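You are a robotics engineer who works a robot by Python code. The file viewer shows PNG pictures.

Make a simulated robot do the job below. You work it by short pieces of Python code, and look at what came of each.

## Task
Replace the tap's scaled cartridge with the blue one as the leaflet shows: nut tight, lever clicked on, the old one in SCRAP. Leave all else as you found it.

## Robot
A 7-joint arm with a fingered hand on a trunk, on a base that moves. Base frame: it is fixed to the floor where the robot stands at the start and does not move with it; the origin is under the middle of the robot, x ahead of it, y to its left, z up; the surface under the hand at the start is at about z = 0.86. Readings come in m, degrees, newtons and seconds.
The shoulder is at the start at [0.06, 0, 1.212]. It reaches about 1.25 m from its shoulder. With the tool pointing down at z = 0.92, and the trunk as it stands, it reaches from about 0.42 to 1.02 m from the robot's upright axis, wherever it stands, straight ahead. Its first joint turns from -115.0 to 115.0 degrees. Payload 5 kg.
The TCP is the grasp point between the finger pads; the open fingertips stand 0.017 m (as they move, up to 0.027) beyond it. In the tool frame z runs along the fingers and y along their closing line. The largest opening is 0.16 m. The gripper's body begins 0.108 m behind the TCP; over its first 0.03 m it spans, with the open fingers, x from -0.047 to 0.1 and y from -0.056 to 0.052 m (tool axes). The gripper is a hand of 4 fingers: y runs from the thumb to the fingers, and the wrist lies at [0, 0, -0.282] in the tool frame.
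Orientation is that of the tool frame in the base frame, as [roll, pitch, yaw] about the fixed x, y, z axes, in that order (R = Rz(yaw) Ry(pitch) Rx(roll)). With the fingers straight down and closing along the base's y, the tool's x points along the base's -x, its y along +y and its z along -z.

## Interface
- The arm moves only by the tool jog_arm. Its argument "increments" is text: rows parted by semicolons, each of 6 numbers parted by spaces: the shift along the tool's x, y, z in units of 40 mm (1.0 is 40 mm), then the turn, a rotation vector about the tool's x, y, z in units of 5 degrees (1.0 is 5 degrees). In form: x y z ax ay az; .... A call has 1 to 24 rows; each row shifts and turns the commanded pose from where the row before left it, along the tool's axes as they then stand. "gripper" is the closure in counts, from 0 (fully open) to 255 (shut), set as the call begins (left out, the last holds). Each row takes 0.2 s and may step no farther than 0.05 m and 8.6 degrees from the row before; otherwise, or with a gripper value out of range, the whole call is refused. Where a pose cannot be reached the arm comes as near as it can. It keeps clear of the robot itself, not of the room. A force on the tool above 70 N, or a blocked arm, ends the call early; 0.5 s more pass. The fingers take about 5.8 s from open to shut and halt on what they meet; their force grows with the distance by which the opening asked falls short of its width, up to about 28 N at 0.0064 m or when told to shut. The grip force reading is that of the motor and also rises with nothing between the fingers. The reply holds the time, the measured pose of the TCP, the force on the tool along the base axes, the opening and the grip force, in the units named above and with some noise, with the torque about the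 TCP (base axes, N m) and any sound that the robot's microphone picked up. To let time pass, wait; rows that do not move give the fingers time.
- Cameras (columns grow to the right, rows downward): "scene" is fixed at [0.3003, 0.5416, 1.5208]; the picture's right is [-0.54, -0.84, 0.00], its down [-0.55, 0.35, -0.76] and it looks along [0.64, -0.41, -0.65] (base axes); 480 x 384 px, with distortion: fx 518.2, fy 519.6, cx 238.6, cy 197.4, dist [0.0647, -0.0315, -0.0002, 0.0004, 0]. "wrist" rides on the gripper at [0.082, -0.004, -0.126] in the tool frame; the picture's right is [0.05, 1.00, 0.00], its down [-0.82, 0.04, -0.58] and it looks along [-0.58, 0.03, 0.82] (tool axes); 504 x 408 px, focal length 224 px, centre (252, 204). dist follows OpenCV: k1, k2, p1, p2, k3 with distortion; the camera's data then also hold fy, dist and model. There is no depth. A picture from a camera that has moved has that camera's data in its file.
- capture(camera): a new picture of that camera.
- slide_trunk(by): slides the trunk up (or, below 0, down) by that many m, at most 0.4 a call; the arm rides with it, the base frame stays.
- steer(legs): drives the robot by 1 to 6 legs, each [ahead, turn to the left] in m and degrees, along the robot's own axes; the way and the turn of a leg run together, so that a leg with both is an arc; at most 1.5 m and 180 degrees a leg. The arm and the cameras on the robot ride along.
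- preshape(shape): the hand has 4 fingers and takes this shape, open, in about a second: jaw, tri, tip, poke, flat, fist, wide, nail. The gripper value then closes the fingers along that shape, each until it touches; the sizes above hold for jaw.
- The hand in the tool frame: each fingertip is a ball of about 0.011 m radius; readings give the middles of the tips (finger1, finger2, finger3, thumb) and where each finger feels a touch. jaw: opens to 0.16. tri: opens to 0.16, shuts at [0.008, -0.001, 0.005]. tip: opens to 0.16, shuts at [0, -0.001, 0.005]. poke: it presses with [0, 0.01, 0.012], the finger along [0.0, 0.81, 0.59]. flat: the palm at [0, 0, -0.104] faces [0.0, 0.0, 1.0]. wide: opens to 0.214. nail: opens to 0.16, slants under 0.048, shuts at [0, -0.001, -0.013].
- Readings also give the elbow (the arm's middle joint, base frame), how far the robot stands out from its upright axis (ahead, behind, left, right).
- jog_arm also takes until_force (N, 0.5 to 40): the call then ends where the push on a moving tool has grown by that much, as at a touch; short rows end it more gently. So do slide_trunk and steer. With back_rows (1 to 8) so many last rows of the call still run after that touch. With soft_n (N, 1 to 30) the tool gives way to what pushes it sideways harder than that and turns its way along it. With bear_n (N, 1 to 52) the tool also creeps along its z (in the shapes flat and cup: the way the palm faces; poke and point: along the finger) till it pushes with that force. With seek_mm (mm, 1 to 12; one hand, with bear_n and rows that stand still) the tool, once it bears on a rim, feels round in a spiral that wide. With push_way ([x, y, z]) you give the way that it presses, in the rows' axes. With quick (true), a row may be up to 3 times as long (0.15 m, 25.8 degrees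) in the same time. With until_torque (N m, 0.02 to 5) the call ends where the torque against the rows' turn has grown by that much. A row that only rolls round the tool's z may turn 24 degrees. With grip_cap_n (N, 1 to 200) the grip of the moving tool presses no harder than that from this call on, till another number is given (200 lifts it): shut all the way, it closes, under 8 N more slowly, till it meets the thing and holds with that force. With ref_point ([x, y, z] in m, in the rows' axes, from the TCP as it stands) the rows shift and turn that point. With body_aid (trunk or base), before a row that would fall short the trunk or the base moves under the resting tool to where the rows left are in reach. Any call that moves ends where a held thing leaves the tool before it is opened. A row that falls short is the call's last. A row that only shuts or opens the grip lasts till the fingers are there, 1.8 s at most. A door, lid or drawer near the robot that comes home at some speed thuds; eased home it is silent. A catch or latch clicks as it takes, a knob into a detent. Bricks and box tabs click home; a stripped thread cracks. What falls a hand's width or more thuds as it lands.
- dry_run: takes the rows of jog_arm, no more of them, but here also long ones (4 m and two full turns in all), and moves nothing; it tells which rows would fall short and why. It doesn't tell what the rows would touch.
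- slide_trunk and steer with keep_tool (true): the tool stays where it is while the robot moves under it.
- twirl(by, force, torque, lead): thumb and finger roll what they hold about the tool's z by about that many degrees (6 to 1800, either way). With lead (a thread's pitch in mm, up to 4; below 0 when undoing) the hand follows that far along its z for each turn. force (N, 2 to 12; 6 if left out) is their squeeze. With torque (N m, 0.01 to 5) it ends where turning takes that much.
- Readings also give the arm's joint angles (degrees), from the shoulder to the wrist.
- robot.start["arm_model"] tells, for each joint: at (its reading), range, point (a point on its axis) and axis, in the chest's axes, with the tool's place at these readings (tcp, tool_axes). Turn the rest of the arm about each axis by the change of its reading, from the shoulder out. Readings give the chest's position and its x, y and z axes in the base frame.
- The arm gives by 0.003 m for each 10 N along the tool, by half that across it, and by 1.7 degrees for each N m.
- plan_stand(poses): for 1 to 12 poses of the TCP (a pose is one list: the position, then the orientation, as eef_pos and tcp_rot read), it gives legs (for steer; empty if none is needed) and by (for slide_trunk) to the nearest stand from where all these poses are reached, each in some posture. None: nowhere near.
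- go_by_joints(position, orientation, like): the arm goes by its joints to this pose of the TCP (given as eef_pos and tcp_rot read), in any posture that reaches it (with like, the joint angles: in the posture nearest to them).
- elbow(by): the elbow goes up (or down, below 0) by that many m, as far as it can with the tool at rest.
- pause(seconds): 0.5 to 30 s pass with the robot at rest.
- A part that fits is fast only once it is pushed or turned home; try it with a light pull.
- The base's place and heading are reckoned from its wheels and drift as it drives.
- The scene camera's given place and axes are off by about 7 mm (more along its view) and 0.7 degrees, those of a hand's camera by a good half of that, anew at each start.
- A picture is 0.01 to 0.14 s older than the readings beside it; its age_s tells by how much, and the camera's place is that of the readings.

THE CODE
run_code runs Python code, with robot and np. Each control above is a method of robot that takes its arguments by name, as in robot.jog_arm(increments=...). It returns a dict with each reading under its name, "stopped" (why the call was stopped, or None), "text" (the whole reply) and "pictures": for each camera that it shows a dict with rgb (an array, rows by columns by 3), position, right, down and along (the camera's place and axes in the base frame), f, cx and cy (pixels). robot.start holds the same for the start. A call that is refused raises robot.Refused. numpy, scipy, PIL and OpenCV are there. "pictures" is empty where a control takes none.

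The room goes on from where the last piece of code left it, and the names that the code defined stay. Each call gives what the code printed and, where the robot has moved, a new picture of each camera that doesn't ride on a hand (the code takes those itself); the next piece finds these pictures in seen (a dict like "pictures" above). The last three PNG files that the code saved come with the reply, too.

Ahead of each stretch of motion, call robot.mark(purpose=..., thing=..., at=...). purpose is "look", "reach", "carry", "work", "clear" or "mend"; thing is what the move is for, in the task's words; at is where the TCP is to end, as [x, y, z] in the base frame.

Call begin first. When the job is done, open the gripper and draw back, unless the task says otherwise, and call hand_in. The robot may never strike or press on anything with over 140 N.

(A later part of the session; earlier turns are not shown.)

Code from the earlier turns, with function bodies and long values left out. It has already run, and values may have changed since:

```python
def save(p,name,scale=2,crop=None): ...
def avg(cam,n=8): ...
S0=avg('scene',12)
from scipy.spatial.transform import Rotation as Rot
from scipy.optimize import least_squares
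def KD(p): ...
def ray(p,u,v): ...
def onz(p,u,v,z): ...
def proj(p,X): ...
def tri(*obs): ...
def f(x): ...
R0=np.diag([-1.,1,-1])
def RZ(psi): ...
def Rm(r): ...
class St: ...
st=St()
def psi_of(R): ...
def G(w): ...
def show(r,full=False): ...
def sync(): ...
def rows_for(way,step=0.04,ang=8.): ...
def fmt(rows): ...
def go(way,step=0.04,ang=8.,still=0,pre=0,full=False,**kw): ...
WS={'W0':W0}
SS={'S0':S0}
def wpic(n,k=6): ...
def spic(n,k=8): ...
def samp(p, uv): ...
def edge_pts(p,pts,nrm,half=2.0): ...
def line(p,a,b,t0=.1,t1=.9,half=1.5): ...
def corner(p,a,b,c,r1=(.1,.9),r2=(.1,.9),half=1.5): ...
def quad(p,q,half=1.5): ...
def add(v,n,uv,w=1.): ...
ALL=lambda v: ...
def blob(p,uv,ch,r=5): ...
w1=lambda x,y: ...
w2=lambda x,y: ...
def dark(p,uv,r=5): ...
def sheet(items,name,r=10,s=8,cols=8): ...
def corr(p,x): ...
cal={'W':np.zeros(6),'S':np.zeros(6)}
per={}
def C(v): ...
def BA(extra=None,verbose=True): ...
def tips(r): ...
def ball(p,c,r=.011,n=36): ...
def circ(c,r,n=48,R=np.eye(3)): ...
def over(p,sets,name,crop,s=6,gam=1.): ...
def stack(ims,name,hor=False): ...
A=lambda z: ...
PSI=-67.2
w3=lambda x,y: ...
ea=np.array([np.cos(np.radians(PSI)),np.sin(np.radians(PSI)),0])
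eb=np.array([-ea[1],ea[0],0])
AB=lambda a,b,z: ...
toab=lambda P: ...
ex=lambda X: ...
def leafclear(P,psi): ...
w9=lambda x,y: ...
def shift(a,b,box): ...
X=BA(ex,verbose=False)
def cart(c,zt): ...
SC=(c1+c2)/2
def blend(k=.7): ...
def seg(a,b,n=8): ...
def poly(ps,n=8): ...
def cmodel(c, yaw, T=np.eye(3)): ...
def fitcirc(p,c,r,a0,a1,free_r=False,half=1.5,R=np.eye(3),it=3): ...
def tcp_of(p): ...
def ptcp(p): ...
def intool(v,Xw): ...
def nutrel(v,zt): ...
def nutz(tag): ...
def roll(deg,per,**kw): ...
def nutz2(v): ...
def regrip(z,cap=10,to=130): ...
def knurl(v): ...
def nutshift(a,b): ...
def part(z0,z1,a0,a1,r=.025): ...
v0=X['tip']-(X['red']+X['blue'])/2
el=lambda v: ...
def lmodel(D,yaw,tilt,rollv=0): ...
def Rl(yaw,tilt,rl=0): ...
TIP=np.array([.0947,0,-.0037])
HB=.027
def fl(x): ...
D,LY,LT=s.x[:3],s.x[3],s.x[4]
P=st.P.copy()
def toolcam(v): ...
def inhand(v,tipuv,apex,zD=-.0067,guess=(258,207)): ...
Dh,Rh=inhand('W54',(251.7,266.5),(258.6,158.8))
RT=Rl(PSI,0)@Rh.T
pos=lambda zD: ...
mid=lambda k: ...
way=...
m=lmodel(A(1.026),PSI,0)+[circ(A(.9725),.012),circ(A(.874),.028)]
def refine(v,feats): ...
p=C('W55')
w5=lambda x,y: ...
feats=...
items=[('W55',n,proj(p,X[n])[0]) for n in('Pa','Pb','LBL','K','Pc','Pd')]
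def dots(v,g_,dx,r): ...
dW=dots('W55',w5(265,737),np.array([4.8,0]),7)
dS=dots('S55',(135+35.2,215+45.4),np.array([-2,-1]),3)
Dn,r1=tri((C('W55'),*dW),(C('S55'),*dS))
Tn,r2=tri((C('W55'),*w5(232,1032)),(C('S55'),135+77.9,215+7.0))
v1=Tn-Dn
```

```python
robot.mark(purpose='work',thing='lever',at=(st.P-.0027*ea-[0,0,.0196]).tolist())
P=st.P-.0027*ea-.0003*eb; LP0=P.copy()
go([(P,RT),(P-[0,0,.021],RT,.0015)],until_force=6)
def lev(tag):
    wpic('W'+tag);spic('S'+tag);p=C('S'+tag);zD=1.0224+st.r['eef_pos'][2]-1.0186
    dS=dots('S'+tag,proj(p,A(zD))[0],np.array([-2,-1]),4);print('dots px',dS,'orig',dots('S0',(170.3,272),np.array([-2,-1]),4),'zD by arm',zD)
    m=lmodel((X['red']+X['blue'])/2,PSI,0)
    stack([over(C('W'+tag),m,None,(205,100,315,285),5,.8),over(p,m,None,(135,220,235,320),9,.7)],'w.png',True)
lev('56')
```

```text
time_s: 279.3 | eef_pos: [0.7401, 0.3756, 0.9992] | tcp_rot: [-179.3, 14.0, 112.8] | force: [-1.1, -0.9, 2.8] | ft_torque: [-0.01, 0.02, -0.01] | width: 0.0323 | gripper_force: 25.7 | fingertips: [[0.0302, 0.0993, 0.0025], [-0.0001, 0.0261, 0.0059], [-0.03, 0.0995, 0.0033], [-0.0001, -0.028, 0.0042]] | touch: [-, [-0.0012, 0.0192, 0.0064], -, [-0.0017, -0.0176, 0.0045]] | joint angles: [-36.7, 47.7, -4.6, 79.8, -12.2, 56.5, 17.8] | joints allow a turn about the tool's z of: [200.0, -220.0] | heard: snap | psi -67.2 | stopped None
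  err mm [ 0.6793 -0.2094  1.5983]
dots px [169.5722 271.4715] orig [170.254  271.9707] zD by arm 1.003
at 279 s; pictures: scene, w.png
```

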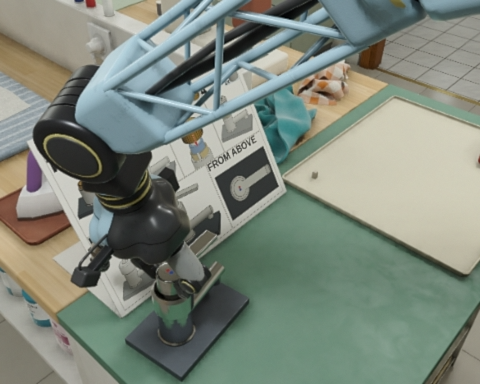

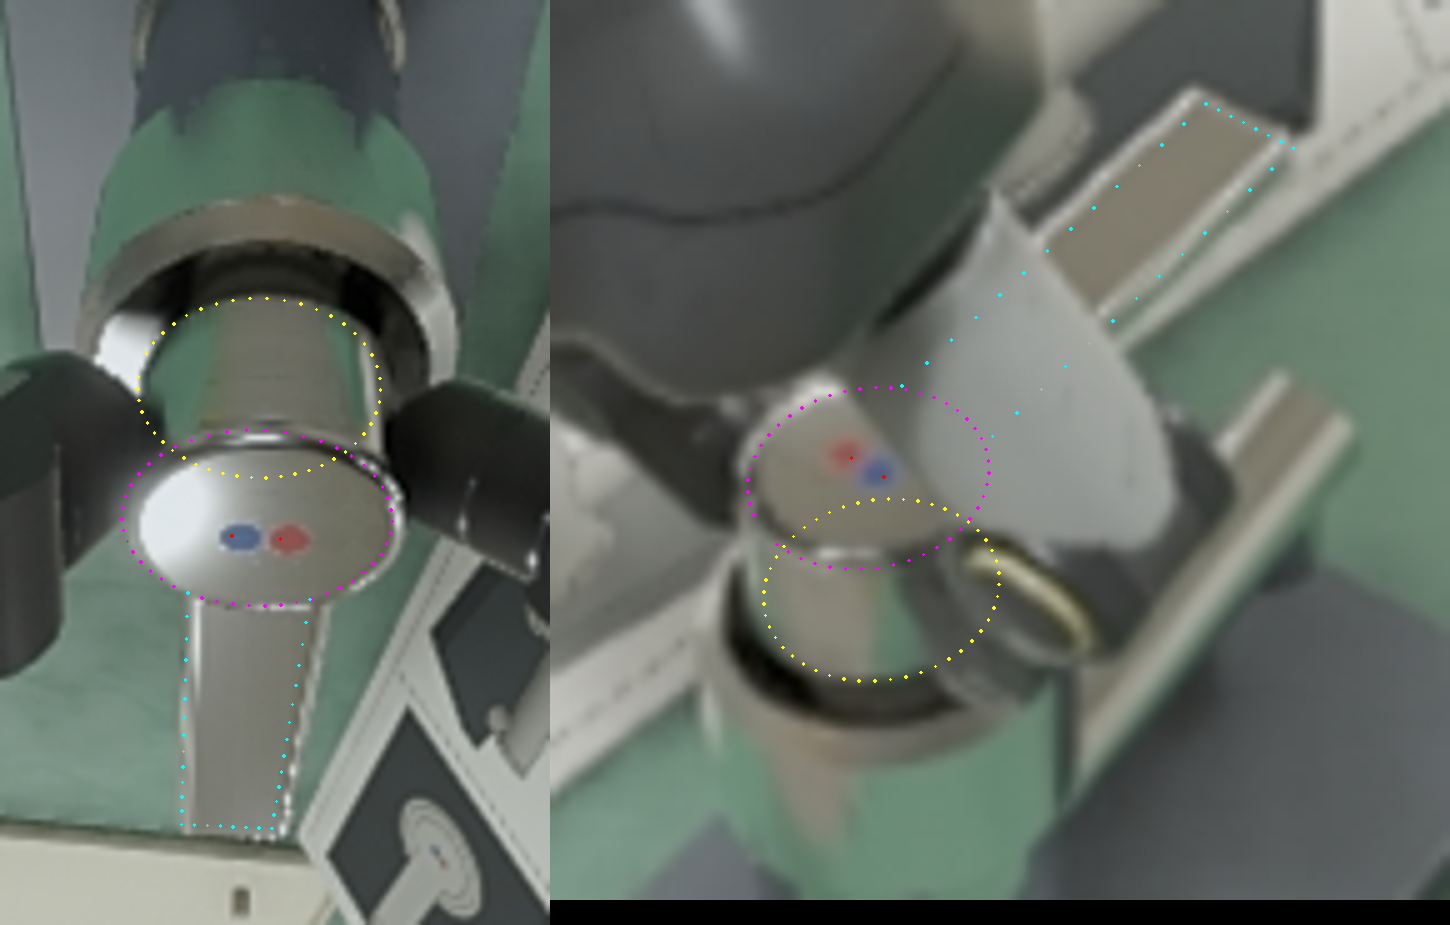

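```python
P=st.P.copy()
r=go([(P-[0,0,.002],RT,.001)],still=2);f1=r['mean force'][2];z1=r['eef_pos'][2]
up=min(.005,(f1+1.2+2.5)/3300)
r=go([(st.P+[0,0,up],RT,.001)],still=3);print(up)
lev('57')
```

```text
time_s: 280.1 | eef_pos: [0.7388, 0.3745, 0.9975] | tcp_rot: [-179.4, 14.0, 112.8] | force: [1.8, -2.3, 5.4] | mean force: [1.07, -2.99, 4.77] | ft_torque: [0.04, -0.03, 0.02] | width: 0.0323 | gripper_force: 26.2 | fingertips: [[0.0302, 0.0993, 0.0025], [-0.0001, 0.0261, 0.0059], [-0.03, 0.0995, 0.0033], [-0.0001, -0.028, 0.0042]] | touch: [-, [-0.0007, 0.0187, 0.0061], -, [-0.0021, -0.0186, 0.0042]] | joint angles: [-36.7, 47.7, -4.7, 79.9, -12.3, 56.4, 17.9] | joints allow a turn about the tool's z of: [200.0, -220.0] | psi -67.2 | stopped None
  err mm [-0.6207 -1.3094  1.8983]
time_s: 281.4 | eef_pos: [0.739, 0.3746, 0.9977] | tcp_rot: [-179.2, 13.9, 112.7] | force: [-1.9, -2.8, 1.5] | mean force: [-1.9, -2.62, 1.1] | ft_torque: [0.03, 0.01, -0.01] | width: 0.0324 | gripper_force: 25.5 | fingertips: [[0.0302, 0.0993, 0.0025], [-0.0001, 0.0261, 0.0059], [-0.03, 0.0995, 0.0033], [-0.0001, -0.028, 0.0042]] | touch: [-, [-0.001, 0.0196, 0.0059], -, [-0.0017, -0.0191, 0.003]] | joint angles: [-36.7, 47.7, -4.6, 79.8, -12.2, 56.6, 17.8] | joints allow a turn about the tool's z of: [200.0, -220.0] | psi -67.3 | stopped None
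  err mm [-0.4207 -1.2094 -0.4684]
0.0025666666666666663
dots px [170.2392 271.9222] orig [170.254  271.9707] zD by arm 1.0015000000000003
at 281 s; pictures: scene, w.png
```

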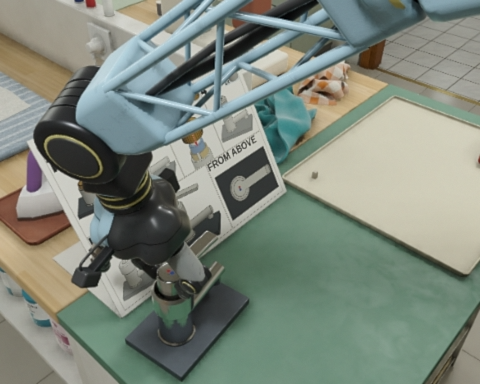

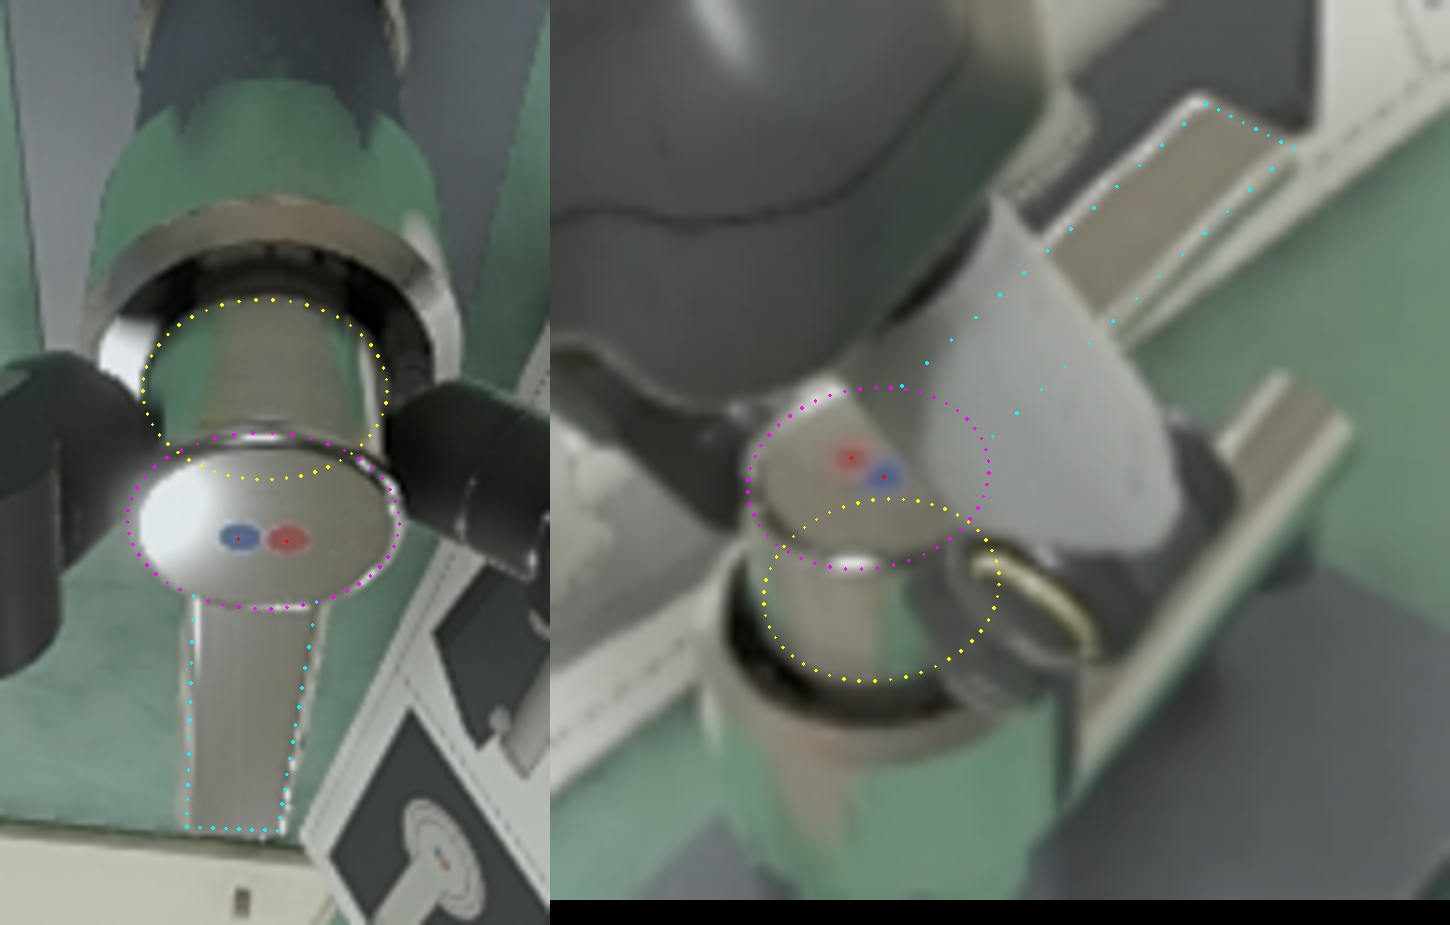

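```python
r=go([(st.P+[0,0,.0022],RT,.001)],still=3)
lev('58')
```

```text
time_s: 282.7 | eef_pos: [0.7389, 0.3746, 0.9979] | tcp_rot: [-179.2, 13.9, 112.7] | force: [-0.5, -2.9, -3.6] | mean force: [-1.21, -3.58, -3.91] | ft_torque: [0.07, 0.04, 0.0] | width: 0.0323 | gripper_force: 25.8 | fingertips: [[0.0302, 0.0993, 0.0025], [-0.0001, 0.0261, 0.0059], [-0.03, 0.0995, 0.0033], [-0.0001, -0.028, 0.0042]] | touch: [-, [-0.0011, 0.0189, 0.0061], -, [-0.0022, -0.0192, 0.0054]] | joint angles: [-36.7, 47.7, -4.6, 79.8, -12.2, 56.6, 17.8] | joints allow a turn about the tool's z of: [200.0, -220.0] | psi -67.3 | stopped None
  err mm [-0.5207 -1.2094 -2.4684]
dots px [170.2429 271.9144] orig [170.254  271.9707] zD by arm 1.0016999999999998
at 283 s; pictures: scene, w.png
```

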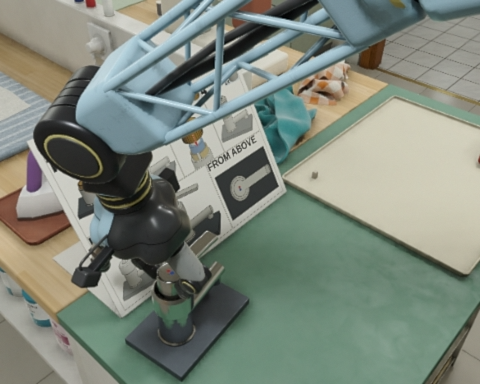

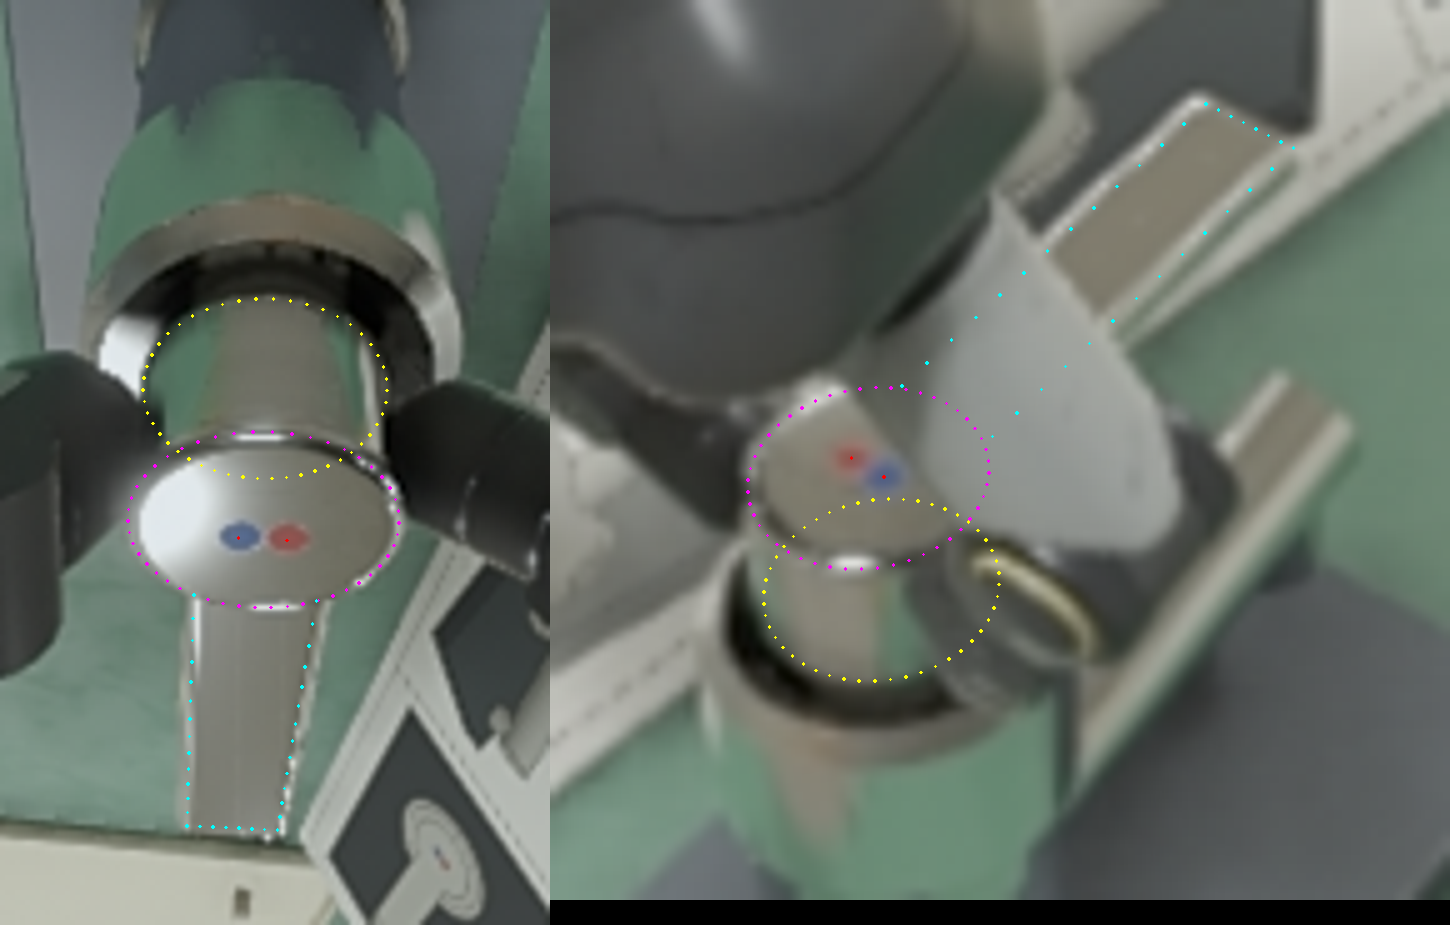

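```python
robot.mark(purpose='clear',thing='lever',at=[.66,.15,1.12])
go([(st.P-[0,0,.0017],RT)],gripper=G(.08),still=4)
P=st.P.copy()
go([(P+[0,0,.055],RT,.028),([.715,.32,1.095],PSI),([.66,.15,1.12],PSI-3)],gripper=0,still=2)
wpic('W59');spic('S59',12)
print('dots',dots('S59',(170.3,272),np.array([-2,-1]),4),dots('S0',(170.3,272),np.array([-2,-1]),4))
print('leaflet',shift(S0,SS['S59'],(25,120,90,200)),'tap',shift(S0,SS['S59'],(120,228,250,380)),'small',dark(S0,(314.5,174.5)),dark(SS['S47'],(314.5,174.5)))
stack([over(C(v),[],None,(115,220,260,384),5,.8) for v in('S0','S59')],'s.png',True);save(WS['W59'],'w.png',2.5)
u=proj(C('W59'),[SC[0],SC[1],.89])[0].astype(int);save(WS['W59'],'w2.png',8,(u[0]-40,u[1]-35,u[0]+40,u[1]+35))
```

```text
time_s: 284.2 | eef_pos: [0.7388, 0.3771, 0.9963] | tcp_rot: [-179.3, 14.0, 112.9] | force: [-0.2, 1.1, -0.2] | mean force: [-0.57, -0.64, 0.2] | ft_torque: [0.01, -0.03, 0.0] | width: 0.0734 | gripper_force: 0.1 | fingertips: [[0.03, 0.1187, -0.0094], [0.0, 0.0478, 0.0052], [-0.0305, 0.1189, -0.0104], [0.0004, -0.0486, 0.0043]] | joint angles: [-36.7, 47.8, -4.6, 79.7, -12.2, 56.6, 17.8] | joints allow a turn about the tool's z of: [200.0, -220.0] | psi -67.1 | stopped None
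  err mm [-0.6207  1.2906 -2.3684]
time_s: 286.7 | eef_pos: [0.6588, 0.15, 1.1187] | tcp_rot: [-179.9, 0.3, 109.8] | force: [0.6, 0.6, -0.7] | mean force: [-0.31, -0.54, 0.01] | ft_torque: [-0.01, 0.0, -0.02] | width: 0.1597 | gripper_force: 0.1 | fingertips: [[0.0304, 0.1247, -0.0145], [-0.0002, 0.0904, 0.0065], [-0.0299, 0.1245, -0.0153], [-0.0004, -0.0912, 0.0037]] | joint angles: [-13.9, 22.6, 0.3, 106.4, -0.6, 51.0, -5.3] | joints allow a turn about the tool's z of: [230.0, -220.0] | psi -70.2 | stopped None
  err mm [-1.2  0.  -1.3]
dots [170.2359 271.962 ] [170.254  271.9707]
leaflet (array([-0., -0.], dtype=float32), 1.0) tap (array([0.03, 0.01], dtype=float32), 0.998) small [314.8071 175.9907] [314.8161 175.9893]
at 287 s; pictures: scene, s.png, w.png, w2.png
```

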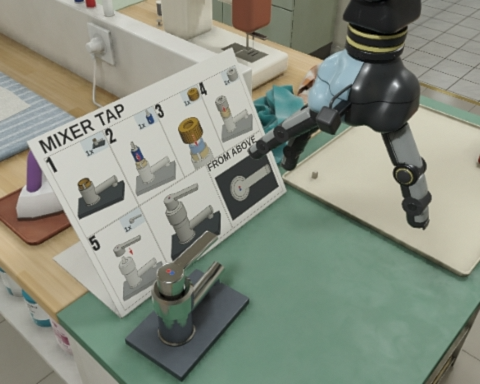

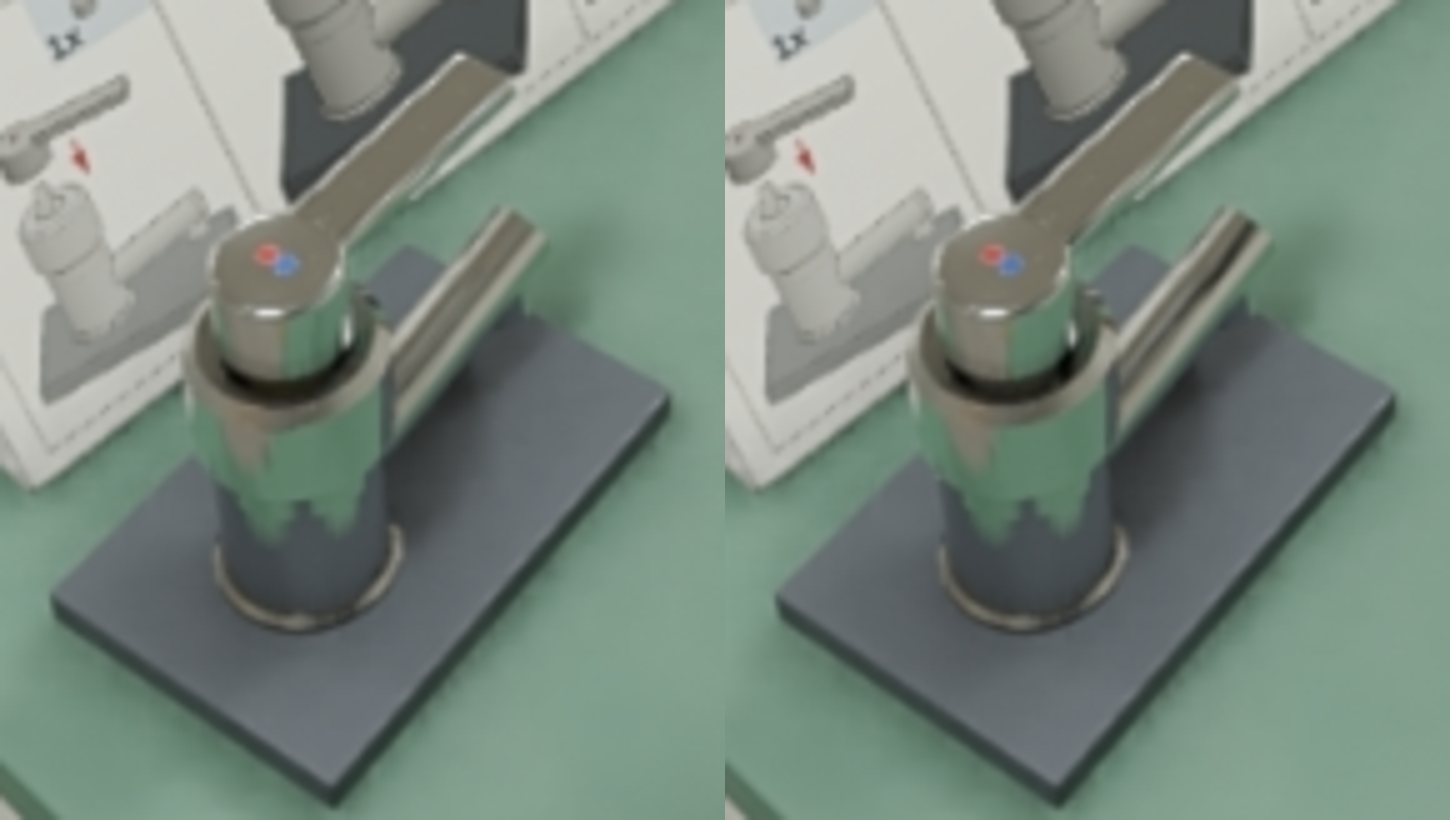

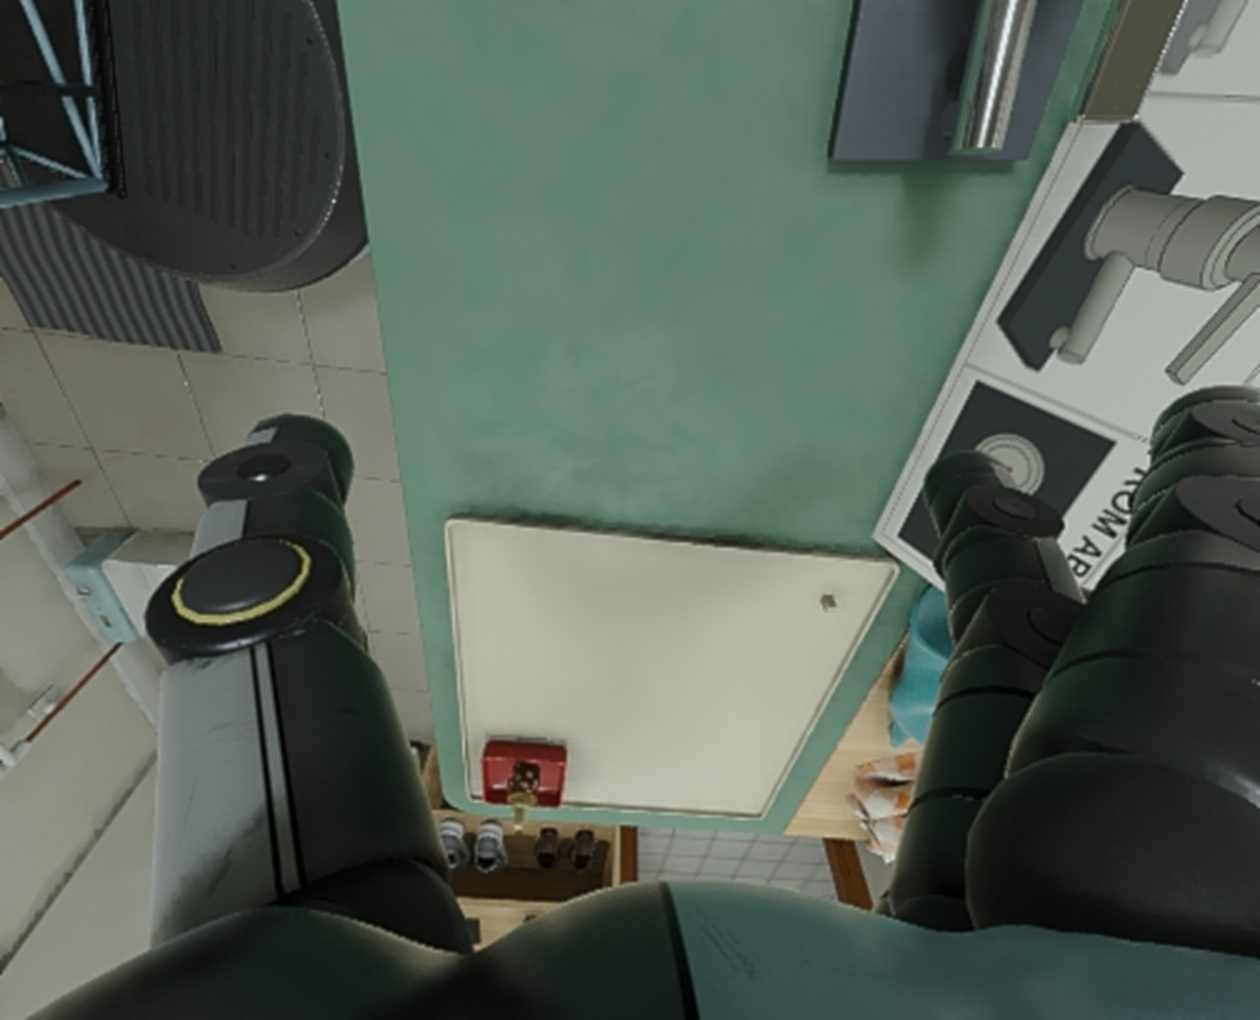

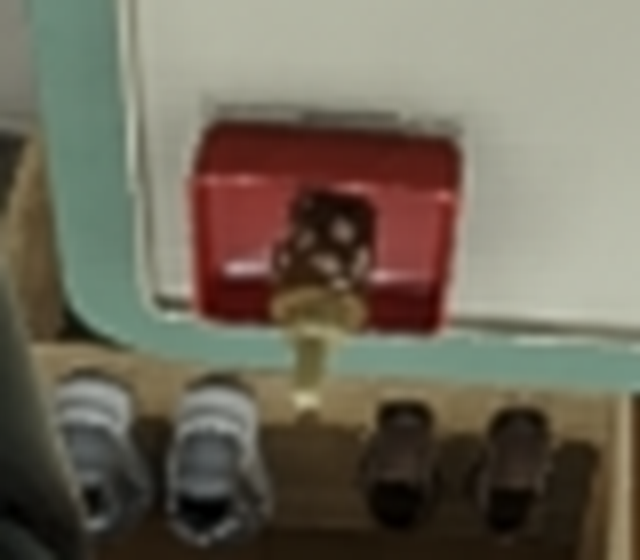

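Request:
hand_in()

```text
Handed in.
```

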